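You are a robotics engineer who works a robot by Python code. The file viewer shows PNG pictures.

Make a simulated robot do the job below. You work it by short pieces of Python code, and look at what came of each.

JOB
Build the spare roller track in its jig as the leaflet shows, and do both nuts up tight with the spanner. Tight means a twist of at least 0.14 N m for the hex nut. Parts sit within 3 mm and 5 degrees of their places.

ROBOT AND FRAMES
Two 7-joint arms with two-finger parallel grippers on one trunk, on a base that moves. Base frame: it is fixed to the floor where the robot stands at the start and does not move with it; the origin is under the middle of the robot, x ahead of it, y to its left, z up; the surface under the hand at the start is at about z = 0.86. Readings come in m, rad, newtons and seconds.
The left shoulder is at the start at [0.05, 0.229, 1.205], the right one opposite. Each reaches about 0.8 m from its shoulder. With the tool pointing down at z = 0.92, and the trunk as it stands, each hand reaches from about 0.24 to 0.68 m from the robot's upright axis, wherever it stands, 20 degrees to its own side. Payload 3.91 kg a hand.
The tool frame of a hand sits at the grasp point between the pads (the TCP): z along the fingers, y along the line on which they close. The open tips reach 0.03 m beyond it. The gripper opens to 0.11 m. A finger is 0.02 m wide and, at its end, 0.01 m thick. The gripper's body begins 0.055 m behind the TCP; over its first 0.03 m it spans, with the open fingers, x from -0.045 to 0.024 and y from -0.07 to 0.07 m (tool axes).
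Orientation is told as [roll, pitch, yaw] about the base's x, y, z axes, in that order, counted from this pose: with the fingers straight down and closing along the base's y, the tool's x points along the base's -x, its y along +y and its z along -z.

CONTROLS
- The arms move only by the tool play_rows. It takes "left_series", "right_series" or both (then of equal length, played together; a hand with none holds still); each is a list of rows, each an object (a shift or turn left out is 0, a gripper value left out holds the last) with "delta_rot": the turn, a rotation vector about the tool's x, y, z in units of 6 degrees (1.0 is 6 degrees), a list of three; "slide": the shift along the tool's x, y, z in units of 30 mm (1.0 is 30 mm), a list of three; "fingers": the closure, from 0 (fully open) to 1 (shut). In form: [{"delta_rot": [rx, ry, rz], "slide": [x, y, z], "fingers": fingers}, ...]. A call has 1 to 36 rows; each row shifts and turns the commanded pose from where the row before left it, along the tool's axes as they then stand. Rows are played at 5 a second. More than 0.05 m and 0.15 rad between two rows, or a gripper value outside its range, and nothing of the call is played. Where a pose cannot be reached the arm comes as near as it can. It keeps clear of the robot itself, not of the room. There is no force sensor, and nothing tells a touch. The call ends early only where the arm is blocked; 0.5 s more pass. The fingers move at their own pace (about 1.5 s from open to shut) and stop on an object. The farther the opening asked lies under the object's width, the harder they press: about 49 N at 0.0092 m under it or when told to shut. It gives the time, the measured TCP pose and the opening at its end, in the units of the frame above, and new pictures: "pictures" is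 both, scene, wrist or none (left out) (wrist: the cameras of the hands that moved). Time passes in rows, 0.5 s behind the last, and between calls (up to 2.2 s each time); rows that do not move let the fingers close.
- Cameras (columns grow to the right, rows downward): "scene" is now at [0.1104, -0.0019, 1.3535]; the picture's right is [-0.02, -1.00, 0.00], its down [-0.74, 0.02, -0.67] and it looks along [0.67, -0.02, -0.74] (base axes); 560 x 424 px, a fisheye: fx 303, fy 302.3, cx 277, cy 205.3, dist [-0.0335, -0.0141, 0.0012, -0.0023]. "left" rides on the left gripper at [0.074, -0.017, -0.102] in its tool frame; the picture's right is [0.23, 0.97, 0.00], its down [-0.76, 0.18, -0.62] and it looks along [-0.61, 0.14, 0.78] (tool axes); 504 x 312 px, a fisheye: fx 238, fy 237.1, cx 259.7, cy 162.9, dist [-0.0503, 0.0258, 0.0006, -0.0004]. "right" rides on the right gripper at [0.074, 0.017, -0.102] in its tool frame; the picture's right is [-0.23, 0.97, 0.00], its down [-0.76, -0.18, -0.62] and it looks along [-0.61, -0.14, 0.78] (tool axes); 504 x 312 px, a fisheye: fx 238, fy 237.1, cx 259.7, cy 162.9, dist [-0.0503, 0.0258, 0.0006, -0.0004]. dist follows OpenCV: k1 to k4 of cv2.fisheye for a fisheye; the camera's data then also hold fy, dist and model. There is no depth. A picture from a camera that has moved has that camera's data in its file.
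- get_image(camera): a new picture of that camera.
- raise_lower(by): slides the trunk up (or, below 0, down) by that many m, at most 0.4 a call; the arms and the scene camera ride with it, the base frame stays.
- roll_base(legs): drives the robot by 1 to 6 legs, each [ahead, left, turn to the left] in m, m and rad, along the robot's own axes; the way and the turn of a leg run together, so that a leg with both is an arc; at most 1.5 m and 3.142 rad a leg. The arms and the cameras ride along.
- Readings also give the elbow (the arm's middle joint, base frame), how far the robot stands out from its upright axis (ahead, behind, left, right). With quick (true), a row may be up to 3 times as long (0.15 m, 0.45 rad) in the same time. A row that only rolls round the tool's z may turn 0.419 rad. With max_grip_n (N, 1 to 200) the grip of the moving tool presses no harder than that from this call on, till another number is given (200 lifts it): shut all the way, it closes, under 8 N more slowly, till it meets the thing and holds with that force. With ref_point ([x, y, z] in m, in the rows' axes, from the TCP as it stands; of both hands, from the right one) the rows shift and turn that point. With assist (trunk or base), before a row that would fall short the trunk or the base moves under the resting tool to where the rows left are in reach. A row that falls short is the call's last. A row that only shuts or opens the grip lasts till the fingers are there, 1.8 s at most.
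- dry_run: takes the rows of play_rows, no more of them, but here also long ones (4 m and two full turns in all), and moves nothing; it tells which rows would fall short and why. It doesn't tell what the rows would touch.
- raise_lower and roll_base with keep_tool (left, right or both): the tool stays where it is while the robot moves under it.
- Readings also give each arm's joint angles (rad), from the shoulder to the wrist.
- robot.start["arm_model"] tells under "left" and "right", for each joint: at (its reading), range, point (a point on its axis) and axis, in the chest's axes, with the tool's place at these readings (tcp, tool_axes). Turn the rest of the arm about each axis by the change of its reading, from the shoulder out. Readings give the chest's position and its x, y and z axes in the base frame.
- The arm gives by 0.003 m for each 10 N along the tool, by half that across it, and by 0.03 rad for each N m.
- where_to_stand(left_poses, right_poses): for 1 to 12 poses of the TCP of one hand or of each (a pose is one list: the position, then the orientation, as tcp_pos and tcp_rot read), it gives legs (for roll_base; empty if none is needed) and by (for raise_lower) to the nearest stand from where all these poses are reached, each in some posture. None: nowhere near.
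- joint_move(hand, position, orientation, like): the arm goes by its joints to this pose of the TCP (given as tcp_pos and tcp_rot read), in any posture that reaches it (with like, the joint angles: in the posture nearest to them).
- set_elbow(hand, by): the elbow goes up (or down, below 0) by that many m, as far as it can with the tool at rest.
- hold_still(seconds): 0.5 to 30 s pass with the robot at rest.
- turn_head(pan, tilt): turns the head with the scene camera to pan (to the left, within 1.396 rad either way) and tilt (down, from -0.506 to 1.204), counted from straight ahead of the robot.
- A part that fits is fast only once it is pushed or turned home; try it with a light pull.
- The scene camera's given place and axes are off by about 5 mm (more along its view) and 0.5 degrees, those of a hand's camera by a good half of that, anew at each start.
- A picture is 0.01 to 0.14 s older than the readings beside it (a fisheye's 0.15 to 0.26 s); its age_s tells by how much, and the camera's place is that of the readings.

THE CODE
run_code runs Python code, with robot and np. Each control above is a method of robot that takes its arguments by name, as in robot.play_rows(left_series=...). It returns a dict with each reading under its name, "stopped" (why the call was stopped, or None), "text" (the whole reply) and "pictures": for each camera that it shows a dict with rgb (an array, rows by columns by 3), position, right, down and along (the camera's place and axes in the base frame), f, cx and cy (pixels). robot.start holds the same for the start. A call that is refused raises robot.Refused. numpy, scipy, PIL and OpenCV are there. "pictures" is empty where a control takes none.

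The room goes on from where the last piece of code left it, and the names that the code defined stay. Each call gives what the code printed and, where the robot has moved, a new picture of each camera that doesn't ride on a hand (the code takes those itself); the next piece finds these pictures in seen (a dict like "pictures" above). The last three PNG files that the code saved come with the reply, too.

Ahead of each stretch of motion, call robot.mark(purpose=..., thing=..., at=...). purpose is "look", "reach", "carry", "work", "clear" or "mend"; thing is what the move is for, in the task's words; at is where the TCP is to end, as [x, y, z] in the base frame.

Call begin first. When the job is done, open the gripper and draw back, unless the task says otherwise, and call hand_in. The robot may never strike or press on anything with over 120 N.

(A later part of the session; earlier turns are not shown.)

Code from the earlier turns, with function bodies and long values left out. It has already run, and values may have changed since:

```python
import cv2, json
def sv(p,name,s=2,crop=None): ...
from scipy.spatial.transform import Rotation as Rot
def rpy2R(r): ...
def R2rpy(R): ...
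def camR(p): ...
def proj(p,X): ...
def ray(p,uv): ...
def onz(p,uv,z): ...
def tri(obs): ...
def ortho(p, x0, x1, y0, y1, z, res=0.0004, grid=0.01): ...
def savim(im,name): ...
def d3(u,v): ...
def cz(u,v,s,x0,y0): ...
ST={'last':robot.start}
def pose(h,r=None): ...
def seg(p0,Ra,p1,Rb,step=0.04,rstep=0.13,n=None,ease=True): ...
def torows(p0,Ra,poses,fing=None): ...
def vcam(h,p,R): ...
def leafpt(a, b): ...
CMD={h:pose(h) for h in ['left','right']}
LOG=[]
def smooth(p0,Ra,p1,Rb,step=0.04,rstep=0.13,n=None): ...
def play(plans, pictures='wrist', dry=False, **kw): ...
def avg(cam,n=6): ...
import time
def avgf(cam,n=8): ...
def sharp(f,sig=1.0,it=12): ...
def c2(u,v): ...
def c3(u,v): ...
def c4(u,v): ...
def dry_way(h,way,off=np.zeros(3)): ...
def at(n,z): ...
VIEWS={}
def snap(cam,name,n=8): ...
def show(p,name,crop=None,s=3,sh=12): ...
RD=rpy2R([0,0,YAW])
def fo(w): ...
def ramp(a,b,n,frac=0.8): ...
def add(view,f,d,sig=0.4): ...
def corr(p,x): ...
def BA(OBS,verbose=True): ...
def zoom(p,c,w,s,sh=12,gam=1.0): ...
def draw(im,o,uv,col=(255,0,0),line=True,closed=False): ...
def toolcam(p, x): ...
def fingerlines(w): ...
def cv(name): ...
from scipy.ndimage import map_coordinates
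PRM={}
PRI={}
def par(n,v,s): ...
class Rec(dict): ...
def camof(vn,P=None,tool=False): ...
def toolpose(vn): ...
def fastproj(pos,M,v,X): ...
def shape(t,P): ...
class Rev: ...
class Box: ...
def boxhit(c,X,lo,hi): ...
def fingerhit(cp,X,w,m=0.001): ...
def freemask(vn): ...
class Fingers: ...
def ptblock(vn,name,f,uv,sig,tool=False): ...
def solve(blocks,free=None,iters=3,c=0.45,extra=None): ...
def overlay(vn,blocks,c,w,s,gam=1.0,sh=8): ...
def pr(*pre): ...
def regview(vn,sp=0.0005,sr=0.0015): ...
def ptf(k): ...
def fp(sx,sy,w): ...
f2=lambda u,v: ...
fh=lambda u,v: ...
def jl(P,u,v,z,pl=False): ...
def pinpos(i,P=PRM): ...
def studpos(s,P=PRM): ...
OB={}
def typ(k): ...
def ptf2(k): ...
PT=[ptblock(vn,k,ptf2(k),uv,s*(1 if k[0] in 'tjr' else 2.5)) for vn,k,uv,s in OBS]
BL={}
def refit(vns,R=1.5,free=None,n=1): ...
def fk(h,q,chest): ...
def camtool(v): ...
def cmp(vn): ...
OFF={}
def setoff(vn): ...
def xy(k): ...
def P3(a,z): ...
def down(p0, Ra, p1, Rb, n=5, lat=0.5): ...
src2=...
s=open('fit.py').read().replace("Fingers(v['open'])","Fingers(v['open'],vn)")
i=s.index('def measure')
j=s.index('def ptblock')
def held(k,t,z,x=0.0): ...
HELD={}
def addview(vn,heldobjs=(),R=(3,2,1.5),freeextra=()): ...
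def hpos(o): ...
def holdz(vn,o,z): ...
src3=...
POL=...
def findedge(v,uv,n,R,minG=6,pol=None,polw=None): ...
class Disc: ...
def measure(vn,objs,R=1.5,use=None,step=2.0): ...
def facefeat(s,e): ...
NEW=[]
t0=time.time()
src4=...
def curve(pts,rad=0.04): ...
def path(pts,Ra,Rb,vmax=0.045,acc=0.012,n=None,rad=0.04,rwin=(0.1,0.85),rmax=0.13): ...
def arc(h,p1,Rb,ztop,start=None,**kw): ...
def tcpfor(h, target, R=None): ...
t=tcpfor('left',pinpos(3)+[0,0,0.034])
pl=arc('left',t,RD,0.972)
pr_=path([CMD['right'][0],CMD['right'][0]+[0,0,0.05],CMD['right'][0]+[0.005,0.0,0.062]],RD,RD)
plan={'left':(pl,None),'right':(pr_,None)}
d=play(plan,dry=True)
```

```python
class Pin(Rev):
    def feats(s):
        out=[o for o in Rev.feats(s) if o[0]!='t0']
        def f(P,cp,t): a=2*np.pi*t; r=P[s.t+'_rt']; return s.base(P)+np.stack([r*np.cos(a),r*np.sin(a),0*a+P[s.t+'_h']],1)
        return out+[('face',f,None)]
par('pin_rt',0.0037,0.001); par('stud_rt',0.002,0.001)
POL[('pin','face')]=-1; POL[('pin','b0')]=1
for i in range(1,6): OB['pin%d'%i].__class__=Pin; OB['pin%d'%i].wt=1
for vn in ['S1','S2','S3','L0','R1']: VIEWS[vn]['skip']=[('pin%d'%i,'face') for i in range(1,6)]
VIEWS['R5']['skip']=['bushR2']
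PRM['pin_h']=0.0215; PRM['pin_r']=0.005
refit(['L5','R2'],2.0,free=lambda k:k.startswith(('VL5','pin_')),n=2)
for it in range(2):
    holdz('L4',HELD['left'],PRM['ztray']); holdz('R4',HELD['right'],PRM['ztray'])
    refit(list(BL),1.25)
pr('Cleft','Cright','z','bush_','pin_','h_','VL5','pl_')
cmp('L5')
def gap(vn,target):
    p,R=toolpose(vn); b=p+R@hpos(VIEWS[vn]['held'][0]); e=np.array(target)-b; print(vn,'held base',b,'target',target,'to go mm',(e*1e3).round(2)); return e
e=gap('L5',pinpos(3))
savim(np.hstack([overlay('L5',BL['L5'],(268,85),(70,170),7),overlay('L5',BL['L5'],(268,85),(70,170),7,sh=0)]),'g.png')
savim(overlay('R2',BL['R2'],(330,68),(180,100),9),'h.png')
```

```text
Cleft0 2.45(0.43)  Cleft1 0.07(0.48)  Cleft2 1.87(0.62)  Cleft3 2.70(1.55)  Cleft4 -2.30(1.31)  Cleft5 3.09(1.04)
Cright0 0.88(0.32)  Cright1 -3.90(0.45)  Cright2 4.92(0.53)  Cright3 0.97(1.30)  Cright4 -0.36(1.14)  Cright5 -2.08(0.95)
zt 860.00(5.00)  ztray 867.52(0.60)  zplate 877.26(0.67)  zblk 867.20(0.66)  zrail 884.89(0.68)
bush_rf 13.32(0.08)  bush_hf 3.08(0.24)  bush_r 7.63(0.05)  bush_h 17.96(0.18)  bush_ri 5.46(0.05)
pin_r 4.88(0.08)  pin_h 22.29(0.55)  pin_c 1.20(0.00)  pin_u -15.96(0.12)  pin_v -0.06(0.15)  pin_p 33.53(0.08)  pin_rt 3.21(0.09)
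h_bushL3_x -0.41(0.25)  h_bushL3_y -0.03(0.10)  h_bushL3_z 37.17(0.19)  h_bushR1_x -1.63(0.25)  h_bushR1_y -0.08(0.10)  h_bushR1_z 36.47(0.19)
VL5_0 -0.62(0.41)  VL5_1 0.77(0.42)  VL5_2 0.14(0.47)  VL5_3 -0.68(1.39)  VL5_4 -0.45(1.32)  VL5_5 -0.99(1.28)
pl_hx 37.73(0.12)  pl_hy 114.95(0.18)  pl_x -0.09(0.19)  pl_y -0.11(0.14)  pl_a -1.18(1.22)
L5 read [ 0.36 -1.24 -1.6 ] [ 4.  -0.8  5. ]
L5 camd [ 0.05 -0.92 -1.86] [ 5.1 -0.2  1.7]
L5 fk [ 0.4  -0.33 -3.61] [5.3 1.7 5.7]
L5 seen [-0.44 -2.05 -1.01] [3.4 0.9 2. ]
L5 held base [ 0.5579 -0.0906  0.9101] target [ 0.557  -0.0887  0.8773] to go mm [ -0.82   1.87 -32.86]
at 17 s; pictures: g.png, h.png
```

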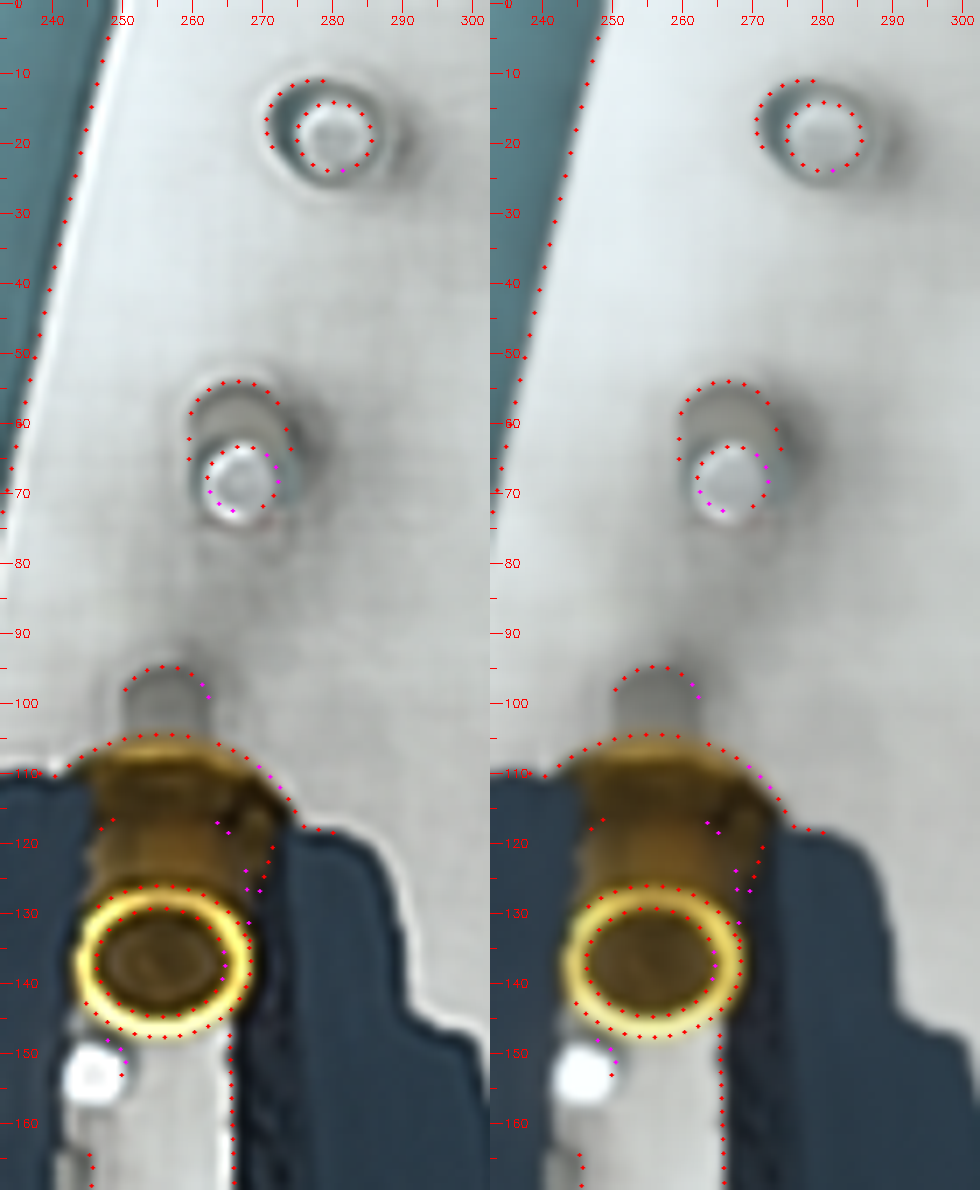

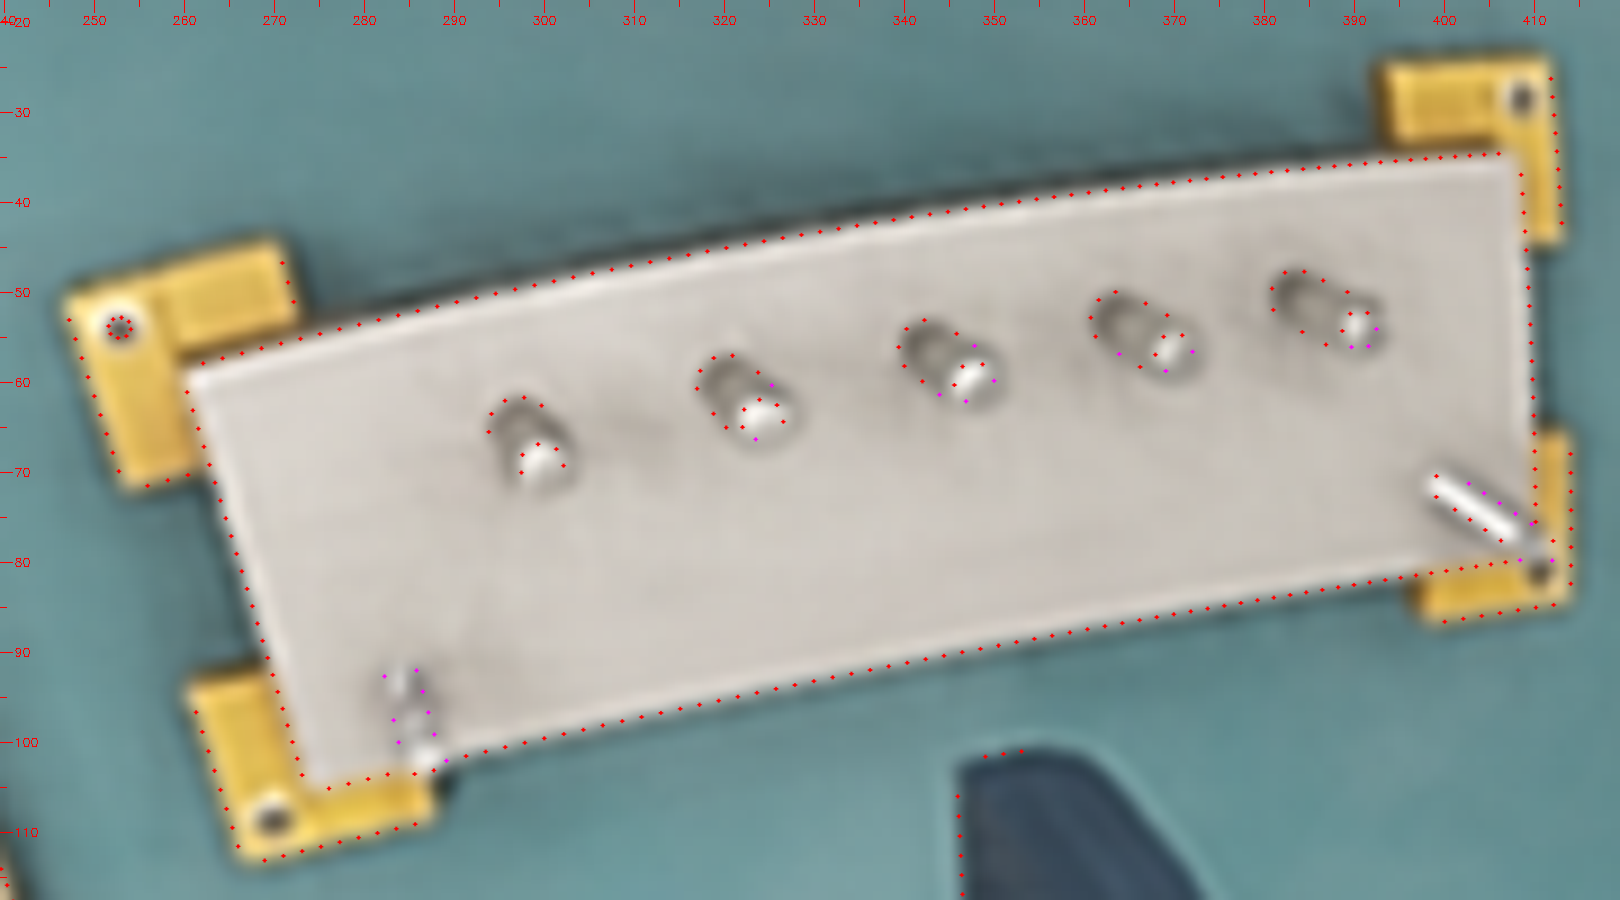

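```python
def insert(h,e,free,R=None,short=0.0003,start=None):
    # e: way to go; free: free drop before the parts meet
    p0,Ra=start or CMD[h]; R=Ra if R is None else R; D=-e[2]-short
    a=max(free-0.0025,0.001); zs=[0.45*a,a,a+0.004]
    rest=D-zs[-1]
    if rest>0.012: zs+=[zs[-1]+0.35*rest,zs[-1]+0.78*rest,D]
    elif rest>0.004: zs+=[zs[-1]+0.6*rest,D]
    elif rest>0: zs+=[D]
    else: zs[-1]=D
    ls=[0.8]+[1]*(len(zs)-1)
    return [(p0+np.array([e[0]*l,e[1]*l,-z]),R) for z,l in zip(zs,ls)]
ps=insert('left',e,-e[2]-PRM['pin_h'])
robot.mark(purpose='carry',thing='bush',at=ps[-1][0].tolist())
r=play({'left':(ps,None)},pictures=None)
L6=snap('left','L6',8); addview('L6',[HELD['left']]); cmp('L6'); pr('h_bushL3'); gap('L6',pinpos(3))
savim(np.hstack([zoom(L6,(268,100),(110,180),6)[0],overlay('L6',BL['L6'],(268,100),(110,180),6)]),'g.png')
```

```text
left t 19.1 at [ 0.5574 -0.0879  0.9139] rot [ 0.001  0.004 -1.515] err mm [-0.1 -1.5 -1.8] rerr [ 0.004 -0.001  0.005] open 0.0153 q [1.319, 0.18, -1.614, 1.606, 1.319, -1.496, -0.073]
L6 read [-0.11 -1.51 -1.83] [ 4.  -0.8  5. ]
L6 camd [ 0.37 -1.06 -0.62] [ 6.9 -0.6  4. ]
L6 fk [ 0.52 -1.12 -2.  ] [ 3.1 -0.1  6.6]
L6 seen [-0.14 -1.42 -0.56] [ 6.2 -0.9  3.9]
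h_bushL3_x -0.37(0.16)  h_bushL3_y 0.03(0.11)  h_bushL3_z 37.20(0.20)
L6 held base [ 0.5575 -0.0879  0.878 ] target [ 0.557  -0.0887  0.8773] to go mm [-0.43 -0.78 -0.71]
at 19 s; pictures: scene, g.png
```

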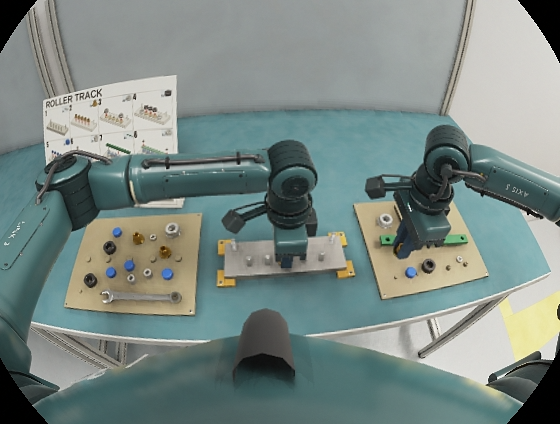

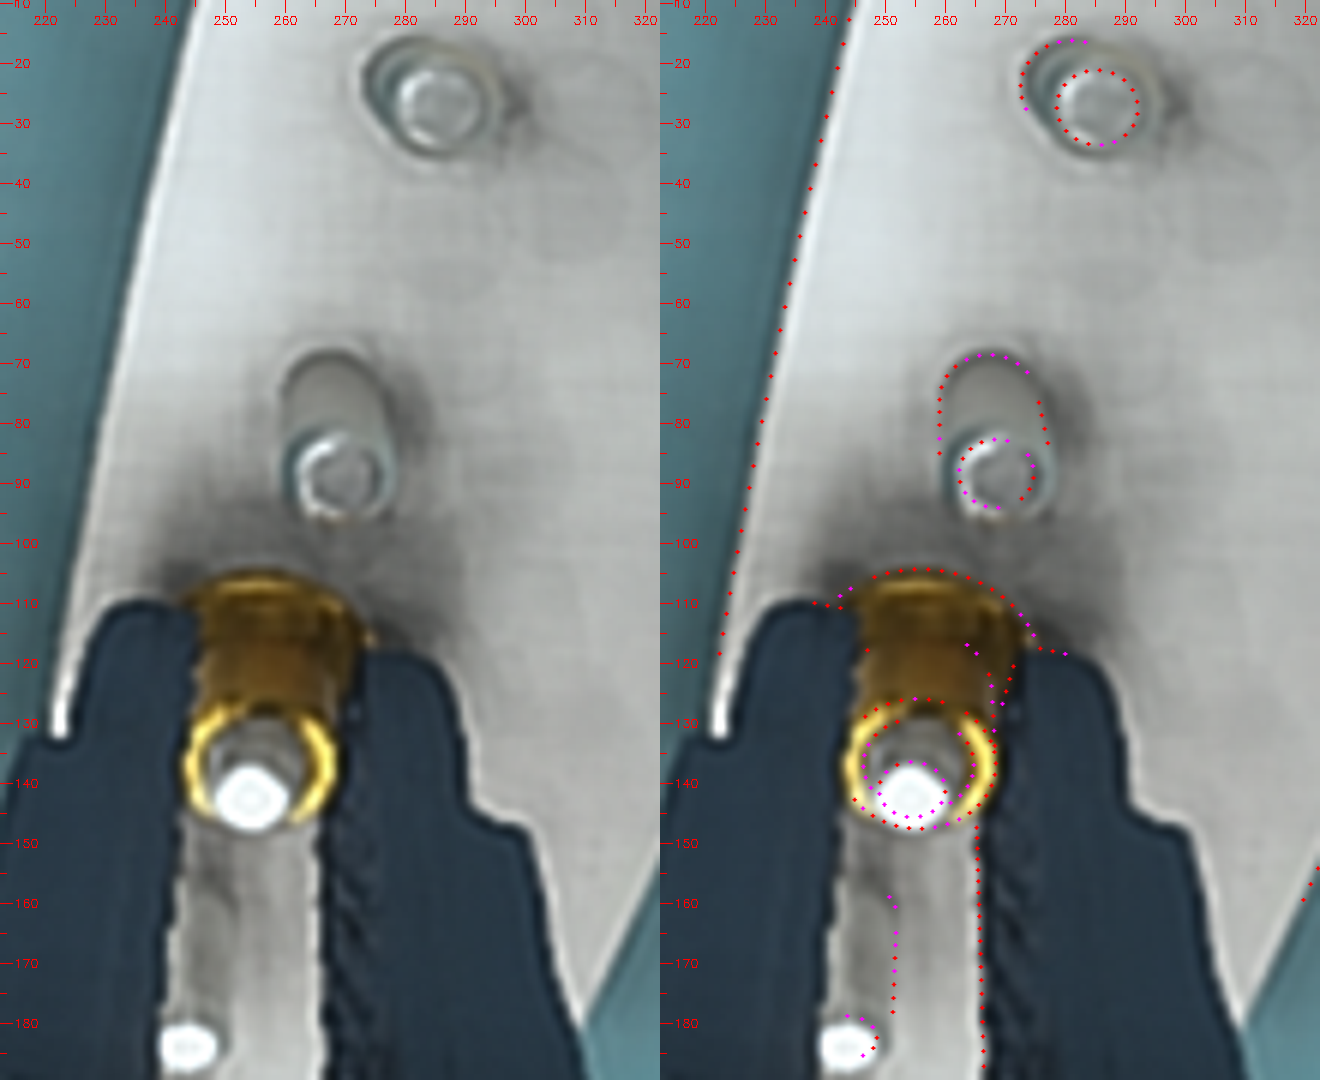

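```python
PRM['pin_h']=0.0235
VIEWS['L6']['skip']=[('h_bushL3','hole'),('h_bushL3','t1')]
# the pin's face shows through the held bush: add it as a point
PT.append(ptblock('L6','pin3face',lambda P:pinpos(3,P)+[0,0,P['pin_h']],(254.3,142.7),0.25))
PT.append(ptblock('L6','pin4face',lambda P:pinpos(4,P)+[0,0,P['pin_h']],(243.7,183.7),0.3))
PT.append(ptblock('L5','pin4face',lambda P:pinpos(4,P)+[0,0,P['pin_h']],(245.7,152.8),0.3))
refit(['L5','L6','R2'],1.5,n=2)
pr('z','pin_','h_'); gap('L5',pinpos(3)); e=gap('L6',pinpos(3))
def placed(k,t,base):
    OB[k]=Rev(k,t,base)
def wait(h,n,pose_=None): return [pose_ or CMD[h]]*n
def release(h,push,w):
    p,R=CMD[h]; q=(p-[0,0,push],R); return [q,q],[None,fo(w)]
def fetch(h,g,R,w0,w1,start,ztop=0.968,close=True):
    ps=arc(h,np.array(g)-OFF[h],R,ztop,start=start,rad=0.035)
    n=len(ps); f=[None,None]+ramp(fo(w0),fo(w1),n-2,0.5)
    if abs(w0-w1)<0.003: f=[None]*n
    return (ps+[ps[-1]],f+[1.0]) if close else (ps,f)
OFFP={'left':{'tray':np.array([-0.001,-0.0006,-0.0004]),'jig':np.array([-0.0003,-0.0016,-0.0007])},'right':{'tray':np.array([-0.0005,0,0.001]),'jig':np.array([-0.0005,0.0005,0.001])}}
OFF['left']=OFFP['left']['tray']; OFF['right']=OFFP['right']['jig']
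a,fa=release('left',0.0012,0.030)
g=P3(xy('bushL2'),0.9045)
b,fb=fetch('left',g,RD,0.030,0.036,a[-1])
t=tcpfor('right',pinpos(5)+[0,0,0.034])
c=arc('right',t,RD,0.968)
nb=len(a)+len(b)-1
c=wait('right',max(6,nb-len(c)))+c
plan={'left':(a+b,fa+fb),'right':(c,None)}
print(len(a+b),len(c))
d=play(plan,dry=True)
if 'every row' in d['text']:
    robot.mark(purpose='reach',thing='bush',at=g.tolist())
    r=play(plan,pictures=None)
    placed('B3','bush',lambda P:pinpos(3,P)); OB.pop('bushL2')
    HELD['left']=held('bushL2','bush',0.037)
    snap('left','L7',6); snap('right','R7',8)
    addview('L7',[HELD['left']]); holdz('L7',HELD['left'],PRM['ztray']); addview('R7',[HELD['right']])
    refit(['L7','R7'],1.25)
    cmp('L7'); cmp('R7'); pr('h_','pin_'); e=gap('R7',pinpos(5))
    savim(np.hstack([overlay('L7',BL['L7'],(255,105),(150,200),5),overlay('R7',BL['R7'],(255,105),(170,200),5)]),'g.png')
```

```text
zt 860.00(5.00)  ztray 867.45(0.59)  zplate 877.22(0.65)  zblk 867.15(0.66)  zrail 884.83(0.68)
pin_r 4.93(0.06)  pin_h 24.39(0.35)  pin_c 1.20(0.00)  pin_u -16.02(0.09)  pin_v -0.08(0.15)  pin_p 33.54(0.07)  pin_rt 3.41(0.05)
h_bushL3_x -0.38(0.24)  h_bushL3_y -0.03(0.10)  h_bushL3_z 37.16(0.19)  h_bushR1_x -1.63(0.25)  h_bushR1_y -0.08(0.10)  h_bushR1_z 36.48(0.19)
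L5 held base [ 0.5579 -0.0905  0.9102] target [ 0.557  -0.0888  0.8772] to go mm [ -0.89   1.7  -33.01]
L6 held base [ 0.5574 -0.0881  0.8784] target [ 0.557  -0.0888  0.8772] to go mm [-0.41 -0.62 -1.18]
16 15
every row is in reach
left t 24.1 at [0.619  0.225  0.9052] rot [-0.001  0.002 -1.521] err mm [ 0.3 -0.4  0.3] rerr [ 0.002  0.001 -0.001] open 0.0153 q [1.325, 0.949, -1.592, 1.686, 1.401, -1.372, -0.766]
right t 24.1 at [ 0.562  -0.1557  0.9472] rot [-0.001  0.001 -1.516] err mm [ 1.  -1.1  0.5] rerr [0.001 0.001 0.004] open 0.0153 q [1.375, 0.572, -1.567, 1.887, -1.759, 1.524, -0.305]
L7 read [ 0.33 -0.44  0.3 ] [ 1.9  1.1 -1. ]
L7 camd [-0.01 -1.52  0.5 ] [ 2.8 -0.  -0.9]
L7 fk [ 0.02 -1.67  0.9 ] [ 2.   2.6 -0.9]
L7 seen [-0.58 -1.33  0.52] [2.4 2.3 0.3]
R7 read [ 0.98 -1.07  0.5 ] [0.9 1.1 4. ]
R7 camd [ 0.66 -1.58  1.41] [-0.2 -0.5  2. ]
R7 fk [0.72 0.77 0.78] [ 1.1 -0.1  3.3]
R7 seen [ 0.45 -0.95  0.82] [0.1 0.5 3.7]
h_bushL3_x -0.44(0.24)  h_bushL3_y -0.04(0.10)  h_bushL3_z 37.17(0.19)  h_bushR1_x -1.71(0.24)  h_bushR1_y -0.09(0.09)  h_bushR1_z 36.50(0.19)  h_bushL2_x 1.13(0.25)  h_bushL2_y -0.11(0.11)  h_bushL2_z 37.56(0.20)
pin_r 4.91(0.05)  pin_h 24.60(0.29)  pin_c 1.20(0.00)  pin_u -16.00(0.07)  pin_v -0.08(0.14)  pin_p 33.57(0.06)  pin_rt 3.44(0.05)
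R7 held base [ 0.5615 -0.1573  0.911 ] target [ 0.5607 -0.156   0.8771] to go mm [ -0.81   1.33 -33.94]
at 24 s; pictures: scene, g.png
```

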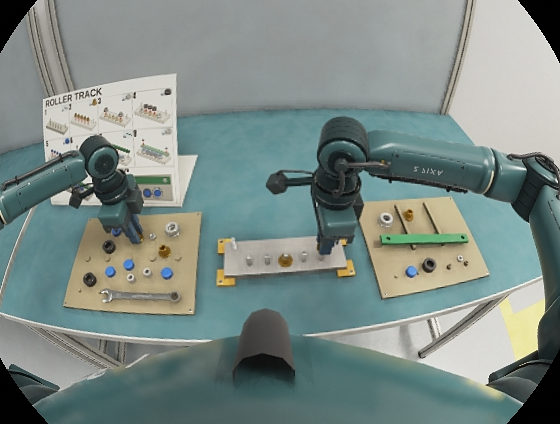

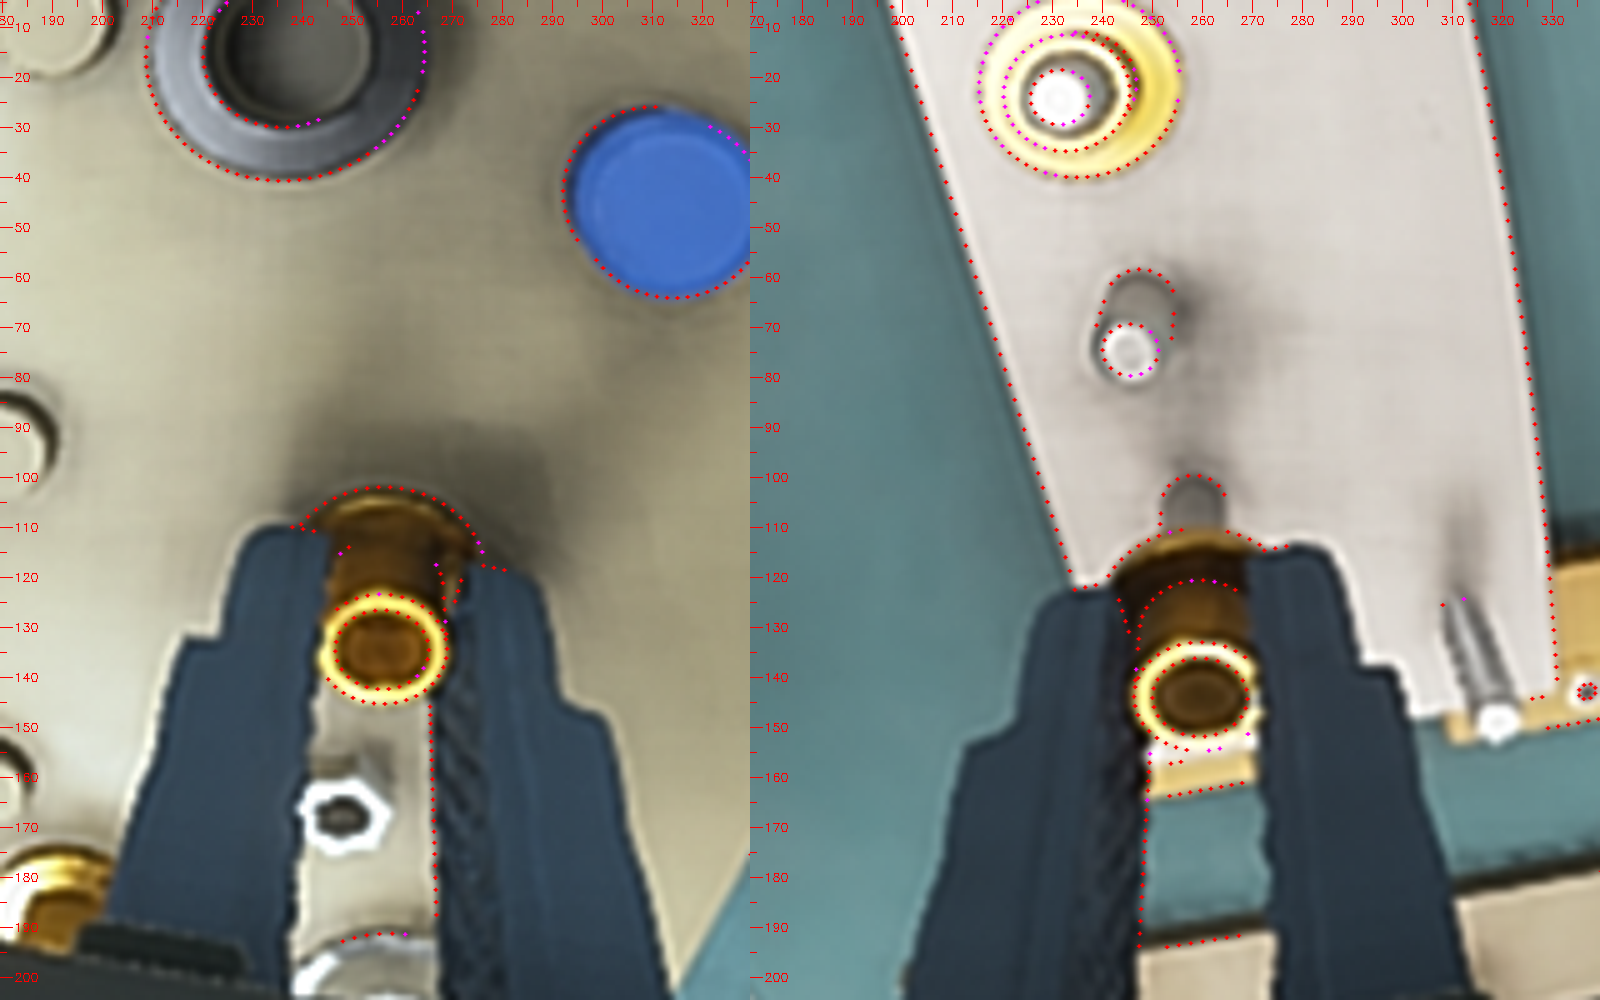

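```python
NV=[8]
def look(h,heldobjs=None,n=6,R=(3,2,1.5),skip=()):
    vn='%s%d'%(h[0].upper(),NV[0]); NV[0]+=1
    snap(h,vn,n); VIEWS[vn]['skip']=list(skip)
    addview(vn,heldobjs if heldobjs is not None else ([HELD[h]] if HELD.get(h) else []),R)
    v=VIEWS[vn]; p,Rr_=toolpose(vn); print(vn,'seen-cmd',((p-v['cmd'][0])*1e3).round(2),(Rot.from_matrix(Rr_@v['cmd'][1].T).as_rotvec()*1e3).round(1),[ (o.name,(hpos(o)*1e3).round(2)) for o in v['held'] if hasattr(o,'base')])
    return vn
def pic(*vns,c=(257,110),w=(130,170),s=5,raw=True):
    ims=[]
    for vn in vns:
        if raw and len(vns)==1: ims.append(zoom(VIEWS[vn],c,w,s,sh=8)[0])
        ims.append(overlay(vn,BL[vn],c,w,s))
    savim(np.hstack(ims),'g.png')
def doinsert(h,e,free,thing,over=0.0006,k=0.85,skip=(),**kw):
    e=np.array(e); e[:2]*=k
    ps=insert(h,e,free,short=-over)
    robot.mark(purpose='carry',thing=thing,at=ps[-1][0].tolist())
    play({h:(ps,None)},pictures=None,**kw)
    return look(h,skip=skip)
vn=doinsert('right',e,-e[2]-PRM['pin_h'],'bush',skip=[('h_bushR1','hole'),('h_bushR1','t1')]); gap(vn,pinpos(5)); pic(vn)
```

```text
right t 25.6 at [ 0.56   -0.1533  0.9123] rot [-0.001 -0.001 -1.518] err mm [-0.3  0.2  0.1] rerr [-0.001  0.001  0.002] open 0.0153 q [1.319, 0.557, -1.606, 1.854, -1.826, 1.473, -0.309]
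R8 seen-cmd [ 0.36 -0.28  4.14] [-3.1  1.2  2.8] [('h_bushR1', array([-1.96, -0.09, 36.51]))]
R8 held base [ 0.5607 -0.1559  0.8798] target [ 0.5607 -0.156   0.8771] to go mm [-0.01 -0.1  -2.72]
at 26 s; pictures: scene, g.png
```

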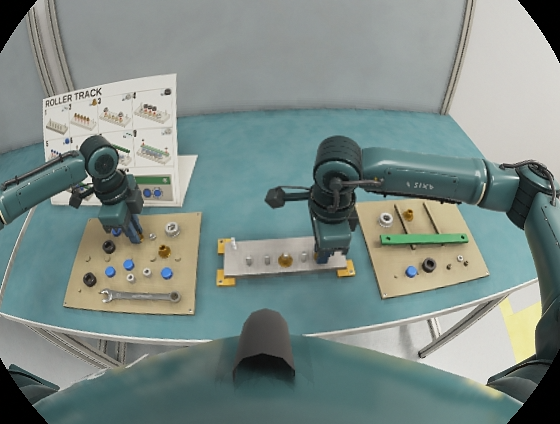

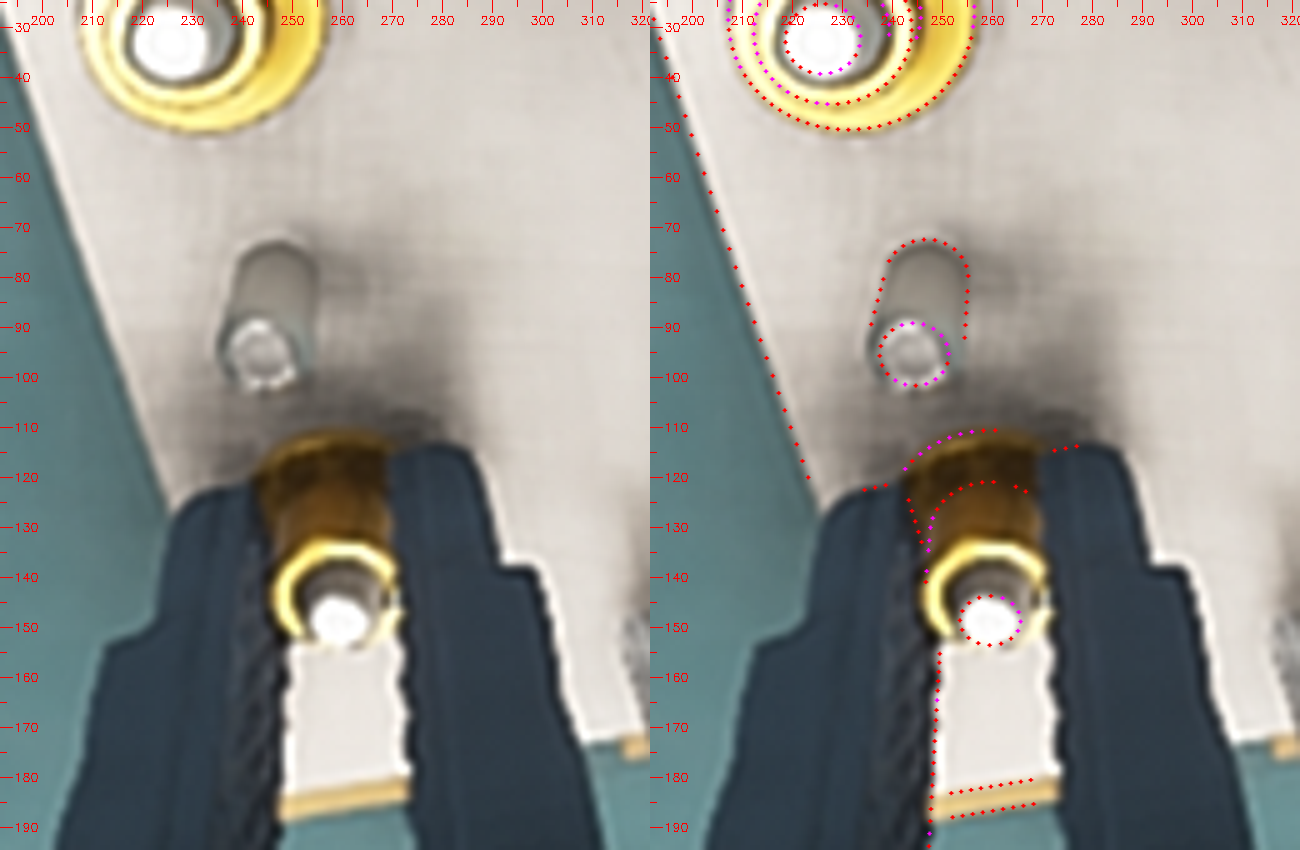

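```python
cmp('R7'); cmp('R8'); print(ST['last']['text'])
vn=look('right',skip=[('h_bushR1','hole'),('h_bushR1','t1')]); cmp(vn); gap(vn,pinpos(5))
print([ (l['t'],l['chest position']) for l in LOG])
savim(np.hstack([zoom(VIEWS['R8'],(250,90),(110,180),7,sh=8,gam=0.7)[0],zoom(VIEWS['L6'],(265,90),(110,180),7,sh=8,gam=0.7)[0]]),'g.png')
```

```text
R7 read [ 0.98 -1.07  0.5 ] [0.9 1.1 4. ]
R7 camd [ 0.66 -1.58  1.41] [-0.2 -0.5  2. ]
R7 fk [0.72 0.77 0.78] [ 1.1 -0.1  3.3]
R7 seen [ 0.45 -0.95  0.82] [0.1 0.5 3.7]
R8 read [-0.33  0.2   0.14] [-1.1  0.9  2. ]
R8 camd [0.32 0.36 2.19] [-1.8  0.9 -0.4]
R8 fk [0.85 0.71 1.8 ] [-2.5 -1.4  1.9]
R8 seen [ 0.36 -0.28  4.14] [-3.1  1.2  2.8]
t: 25.6
left_tcp_pos: [0.6188, 0.2248, 0.9054]
left_tcp_rot: [-0.001, 0.002, -1.521]
left_opening: 0.0153
left_joint angles: [1.325, 0.949, -1.592, 1.686, 1.4, -1.372, -0.766]
left_elbow: [0.394, 0.4128, 1.1599]
right_tcp_pos: [0.56, -0.1533, 0.9123]
right_tcp_rot: [-0.001, -0.001, -1.518]
right_opening: 0.0153
right_joint angles: [1.319, 0.557, -1.606, 1.854, -1.826, 1.473, -0.309]
right_elbow: [0.4675, -0.4324, 1.1387]
right joints allow a turn about the tool's z of: [3.491, -2.618]
trunk travel left (down, up): [-0.429, 0.074]
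robot x, y, heading: [0.1485, -0.0631, 0.002]
stands out: [0.524, 0.295, 0.532, 0.433]
chest position: [0.1514, -0.06, 1.2078]
chest axes: [[1.0, 0.0008, 0.0002], [-0.0008, 1.0, 0.0003], [-0.0002, -0.0003, 1.0]]
head pan, tilt: [-0.023, 0.838]
R9 seen-cmd [ 0.36 -0.28  4.14] [-3.   1.2  2.8] [('h_bushR1', array([-2.24, -0.12, 36.51]))]
R9 read [-0.33  0.2   0.14] [-1.1  0.9  2. ]
R9 camd [0.32 0.36 2.19] [-1.8  0.9 -0.4]
R9 fk [0.85 0.71 1.8 ] [-2.5 -1.4  1.9]
R9 seen [ 0.36 -0.28  4.14] [-3.   1.2  2.8]
R9 held base [ 0.5606 -0.1561  0.8798] target [ 0.5607 -0.156   0.8771] to go mm [ 0.01  0.17 -2.72]
[(3.3, [-0.0015, -0.0, 1.206]), (10.9, [0.1519, -0.0596, 1.2087]), (13.7, [0.1518, -0.0596, 1.2087]), (17.4, [0.1516, -0.0595, 1.2098]), (19.1, [0.1515, -0.0596, 1.2098]), (24.1, [0.1517, -0.0596, 1.2077]), (25.6, [0.1514, -0.06, 1.2078])]
at 26 s; pictures: g.png
```

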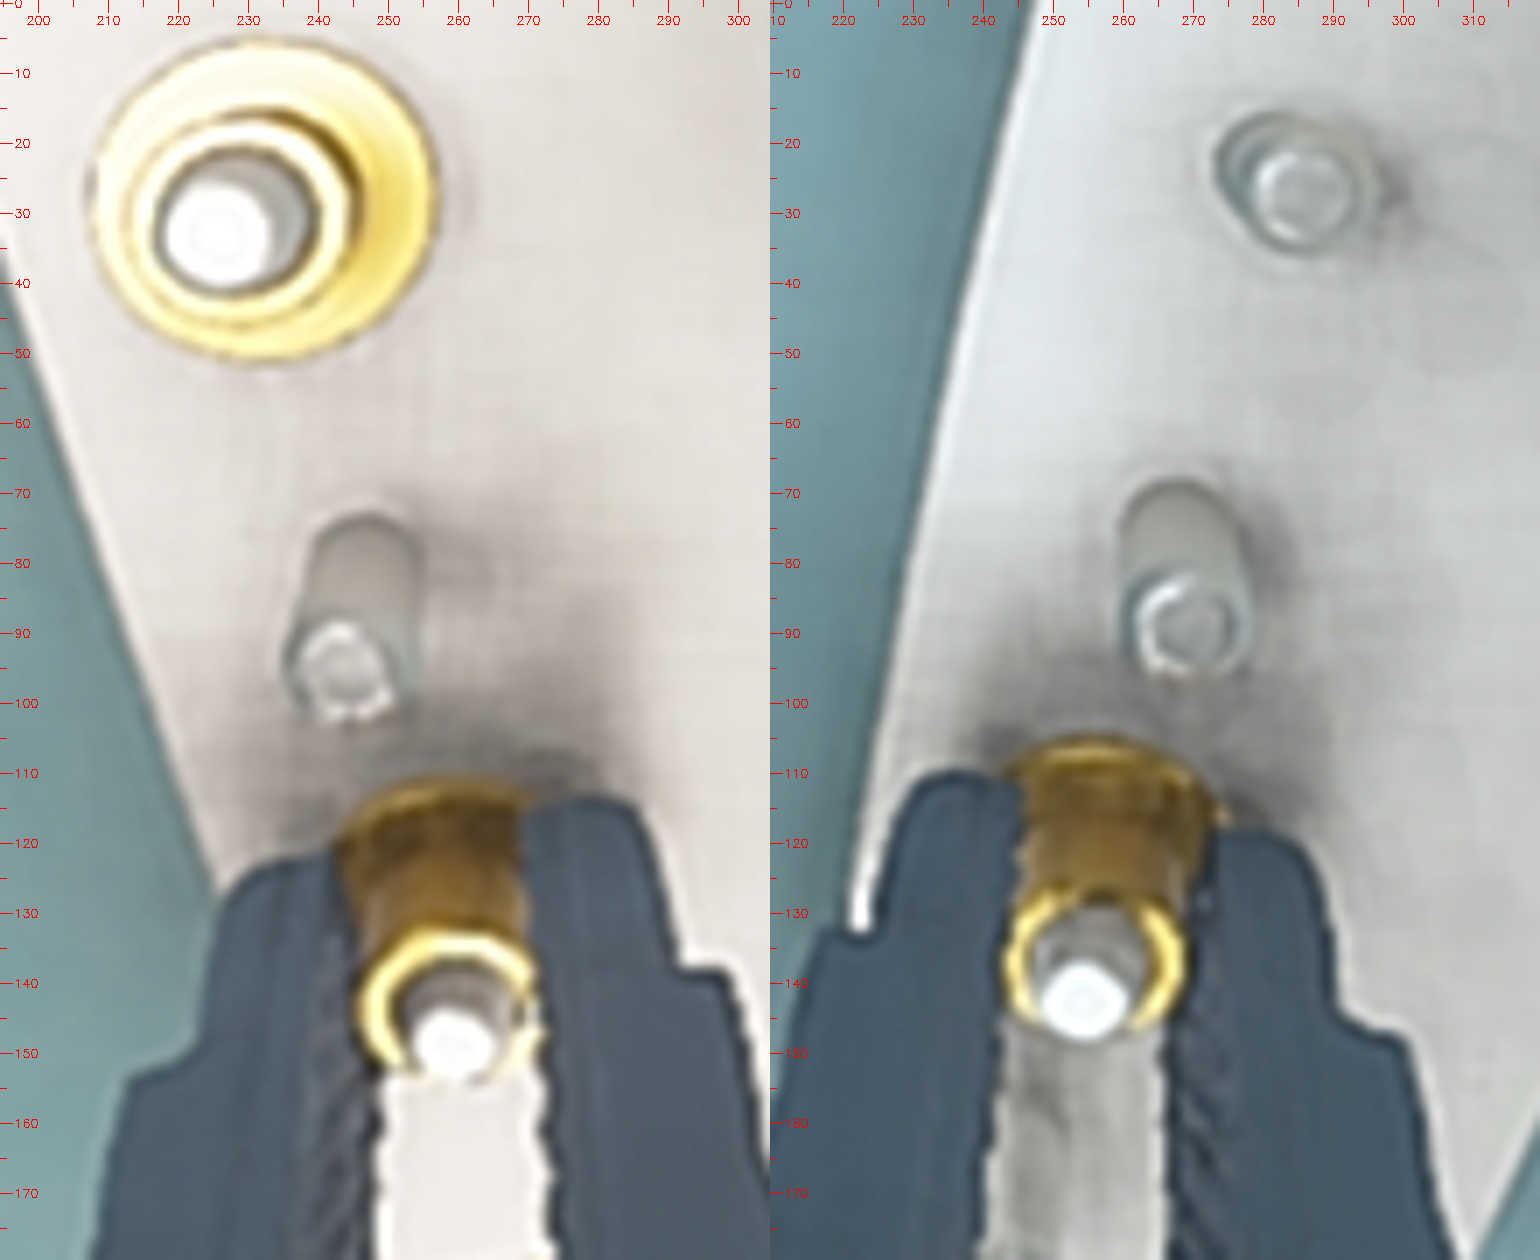

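```python
p,R=CMD['right']
robot.mark(purpose='work',thing='bush',at=(p-[0,0,0.003]).tolist())
play({'right':([(p-[0,0,0.0017],R),(p-[0,0,0.003],R)],None)},pictures=None)
PRM['h_bushR1_x']=-0.0017
vn=look('right',skip=[('h_bushR1','hole')]); cmp(vn); gap(vn,pinpos(5))
savim(np.hstack([zoom(VIEWS['R8'],(250,90),(110,180),7,sh=8,gam=0.7)[0],zoom(VIEWS[vn],(250,90),(110,180),7,sh=8,gam=0.7)[0]]),'g.png')
```

```text
right t 26.1 at [ 0.5599 -0.1533  0.9123] rot [ 0.005 -0.002 -1.518] err mm [-0.4  0.2  3.1] rerr [-0.002 -0.005  0.002] open 0.0153 q [1.318, 0.56, -1.606, 1.857, -1.827, 1.471, -0.309]
R10 seen-cmd [ 0.57 -0.41  4.79] [-2.2 -1.1  2.3] [('h_bushR1', array([-1.74, -0.03, 36.49]))]
R10 read [-0.43  0.2   3.14] [-1.7 -5.1  2. ]
R10 camd [ 2.5  -0.79  4.06] [-0.9 -3.7  2.3]
R10 fk [0.37 0.62 4.67] [-1.1 -2.   2.2]
R10 seen [ 0.57 -0.41  4.79] [-2.2 -1.1  2.3]
R10 held base [ 0.561  -0.1557  0.8775] target [ 0.5607 -0.156   0.8771] to go mm [-0.35 -0.23 -0.38]
at 26 s; pictures: scene, g.png
```

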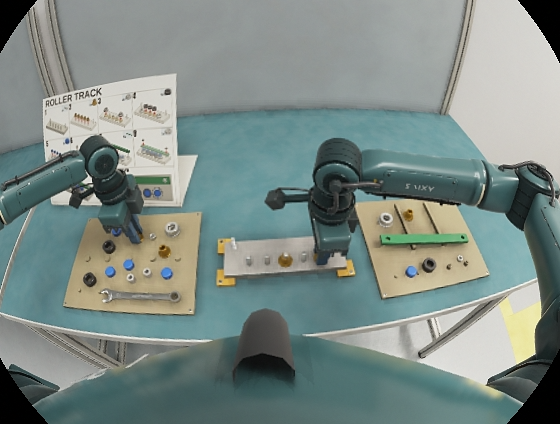

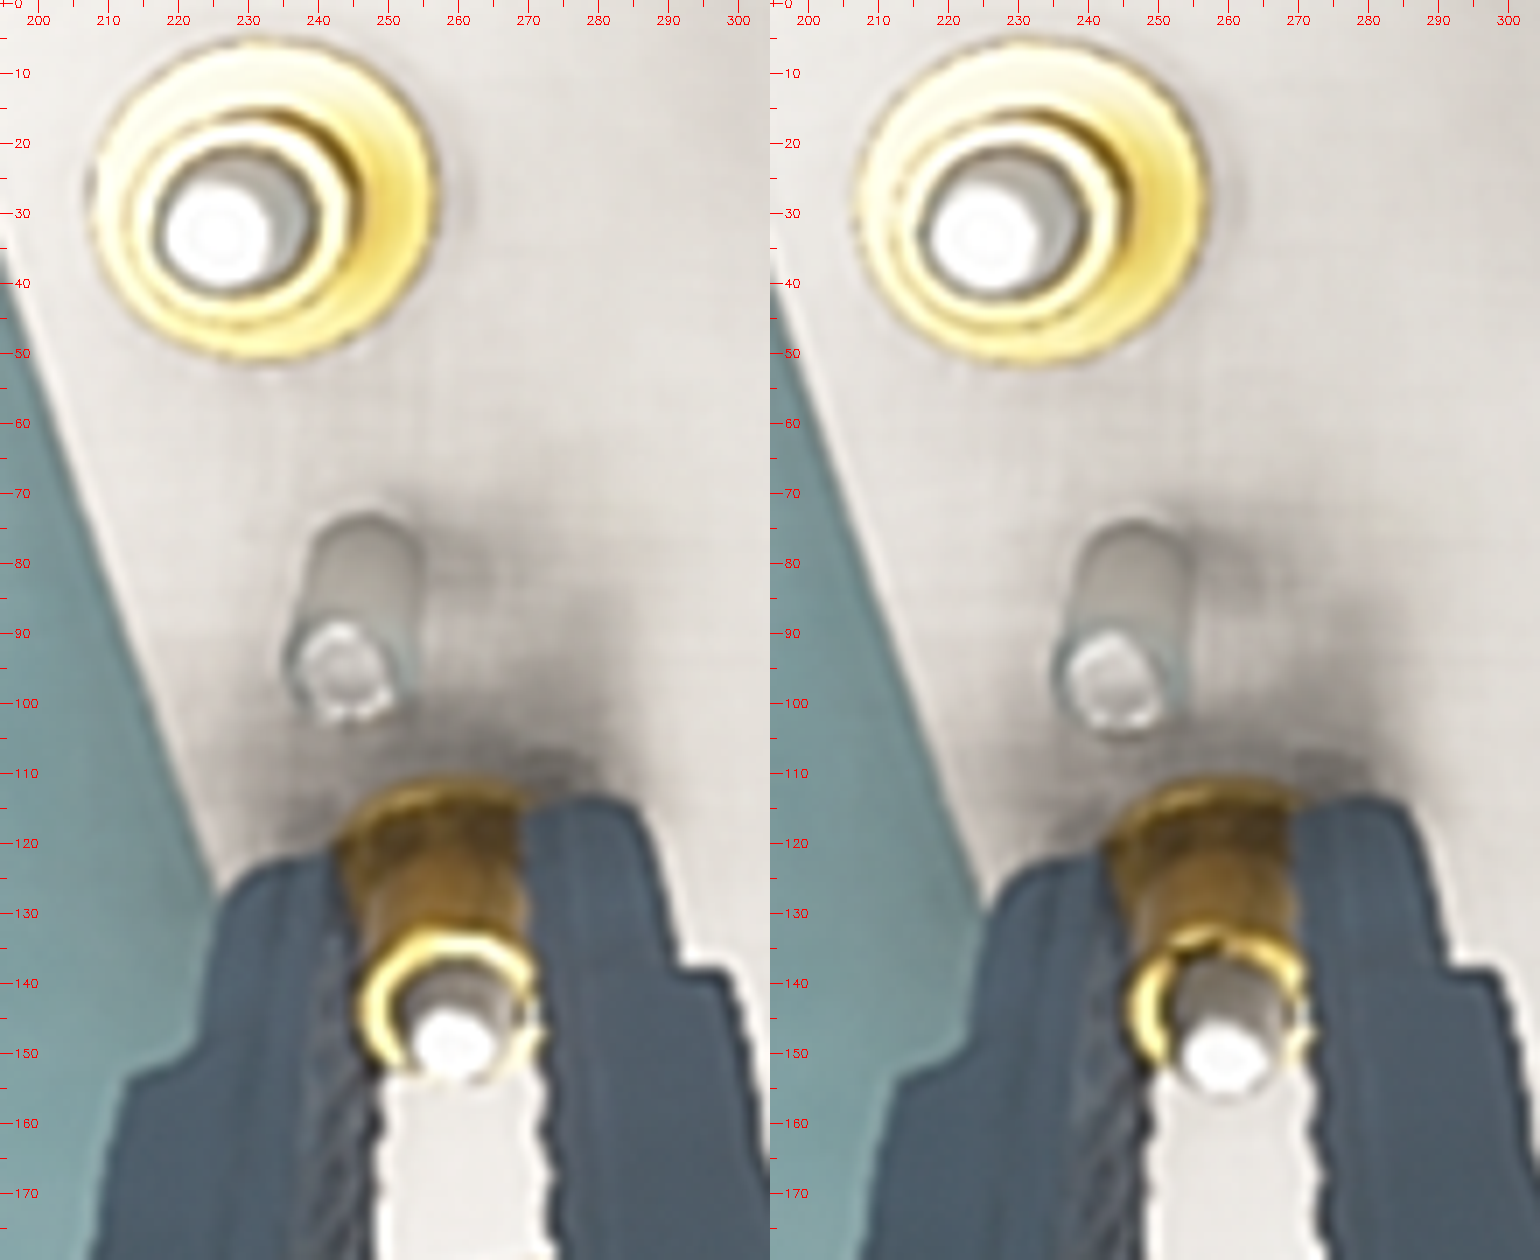

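```python
for vn in ['R9']: BL.pop(vn)
def loosen(vn,s=0.002):
    for i in range(3): PRI['V%s_%d'%(vn,i)]=(0,s)
    for i in range(3,6): PRI['V%s_%d'%(vn,i)]=(0,0.003)
for vn in ['L3','R3','L5','R5','L6','R7','R8','R10']: loosen(vn,0.0015 if vn!='R8' else 0.003)
refit(list(BL),1.25)
pr('Cleft','Cright','z','h_','pin_','bush_','bushR2','bushL1','rail_')
for vn in ['L3','L4','L5','L6','L7','R3','R4','R5','R7','R10']:
    v=VIEWS[vn]; print(vn,((toolpose(vn)[0]-v['cmd'][0])*1e3).round(1))
print(onz(camof('R3'),[(349,142),(417,129.3),(349,146.5),(418,133)],0.879))
print(onz(camof('R3'),[(349,191),(406,176)],0.8675),onz(camof('R3'),[(349,194),(407,180)],0.879))
savim(np.hstack([zoom(VIEWS['R3'],(385,160),(90,90),9)[0],zoom(VIEWS['S2'],(412,220),(45,45),18,sh=0)[0]]),'g.png')
```

```text
Cleft0 2.33(0.41)  Cleft1 -0.27(0.46)  Cleft2 2.06(0.58)  Cleft3 2.19(1.33)  Cleft4 -2.27(1.19)  Cleft5 1.86(1.03)
Cright0 0.70(0.33)  Cright1 -3.55(0.44)  Cright2 4.87(0.51)  Cright3 0.75(1.17)  Cright4 -0.50(1.07)  Cright5 -2.42(0.97)
zt 860.00(5.00)  ztray 867.72(0.57)  zplate 877.41(0.60)  zblk 867.51(0.61)  zrail 885.14(0.66)
h_bushL3_x -0.65(0.23)  h_bushL3_y -0.09(0.09)  h_bushL3_z 37.18(0.19)  h_bushR1_x -1.96(0.23)  h_bushR1_y -0.13(0.09)  h_bushR1_z 36.51(0.19)  h_bushL2_x 0.91(0.24)  h_bushL2_y -0.16(0.11)  h_bushL2_z 37.57(0.20)
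pin_r 4.89(0.04)  pin_h 24.65(0.21)  pin_c 1.20(0.00)  pin_u -15.94(0.06)  pin_v -0.12(0.13)  pin_p 33.57(0.06)  pin_rt 3.43(0.03)
bush_rf 13.49(0.06)  bush_hf 2.86(0.20)  bush_r 7.68(0.03)  bush_h 17.68(0.15)  bush_ri 5.56(0.04)
bushR2_x 664.59(0.62)  bushR2_y -373.96(0.62)
bushL1_x 584.18(0.45)  bushL1_y 152.88(0.45)
rail_x 589.27(0.51)  rail_y -394.00(0.56)  rail_a -58.04(1.58)  rail_hx 10.82(0.10)  rail_hy 109.73(0.26)  rail_t 6.00(2.00)  rail_ri 4.39(0.08)
L3 [-1.2 -0.6 -0.2]
L4 [-0.9 -1.  -0.1]
L5 [ 0.  -2.1 -0.5]
L6 [ 0.2 -1.8  0.2]
L7 [-0.6 -1.4  0.7]
R3 [-0.6 -0.9  1. ]
R4 [-0.2  0.4  0.8]
R5 [-0.2 -0.1  1.6]
R7 [ 0.5 -1.1  0.6]
R10 [ 0.5 -0.5  5. ]
[[ 0.6087 -0.3514  0.879 ]
 [ 0.6938 -0.3458  0.879 ]
 [ 0.609  -0.3572  0.879 ]
 [ 0.6965 -0.351   0.879 ]]
[[ 0.6182 -0.4375  0.8675]
 [ 0.7038 -0.4283  0.8675]] [[ 0.6144 -0.4304  0.879 ]
 [ 0.6985 -0.4241  0.879 ]]
at 26 s; pictures: g.png
```

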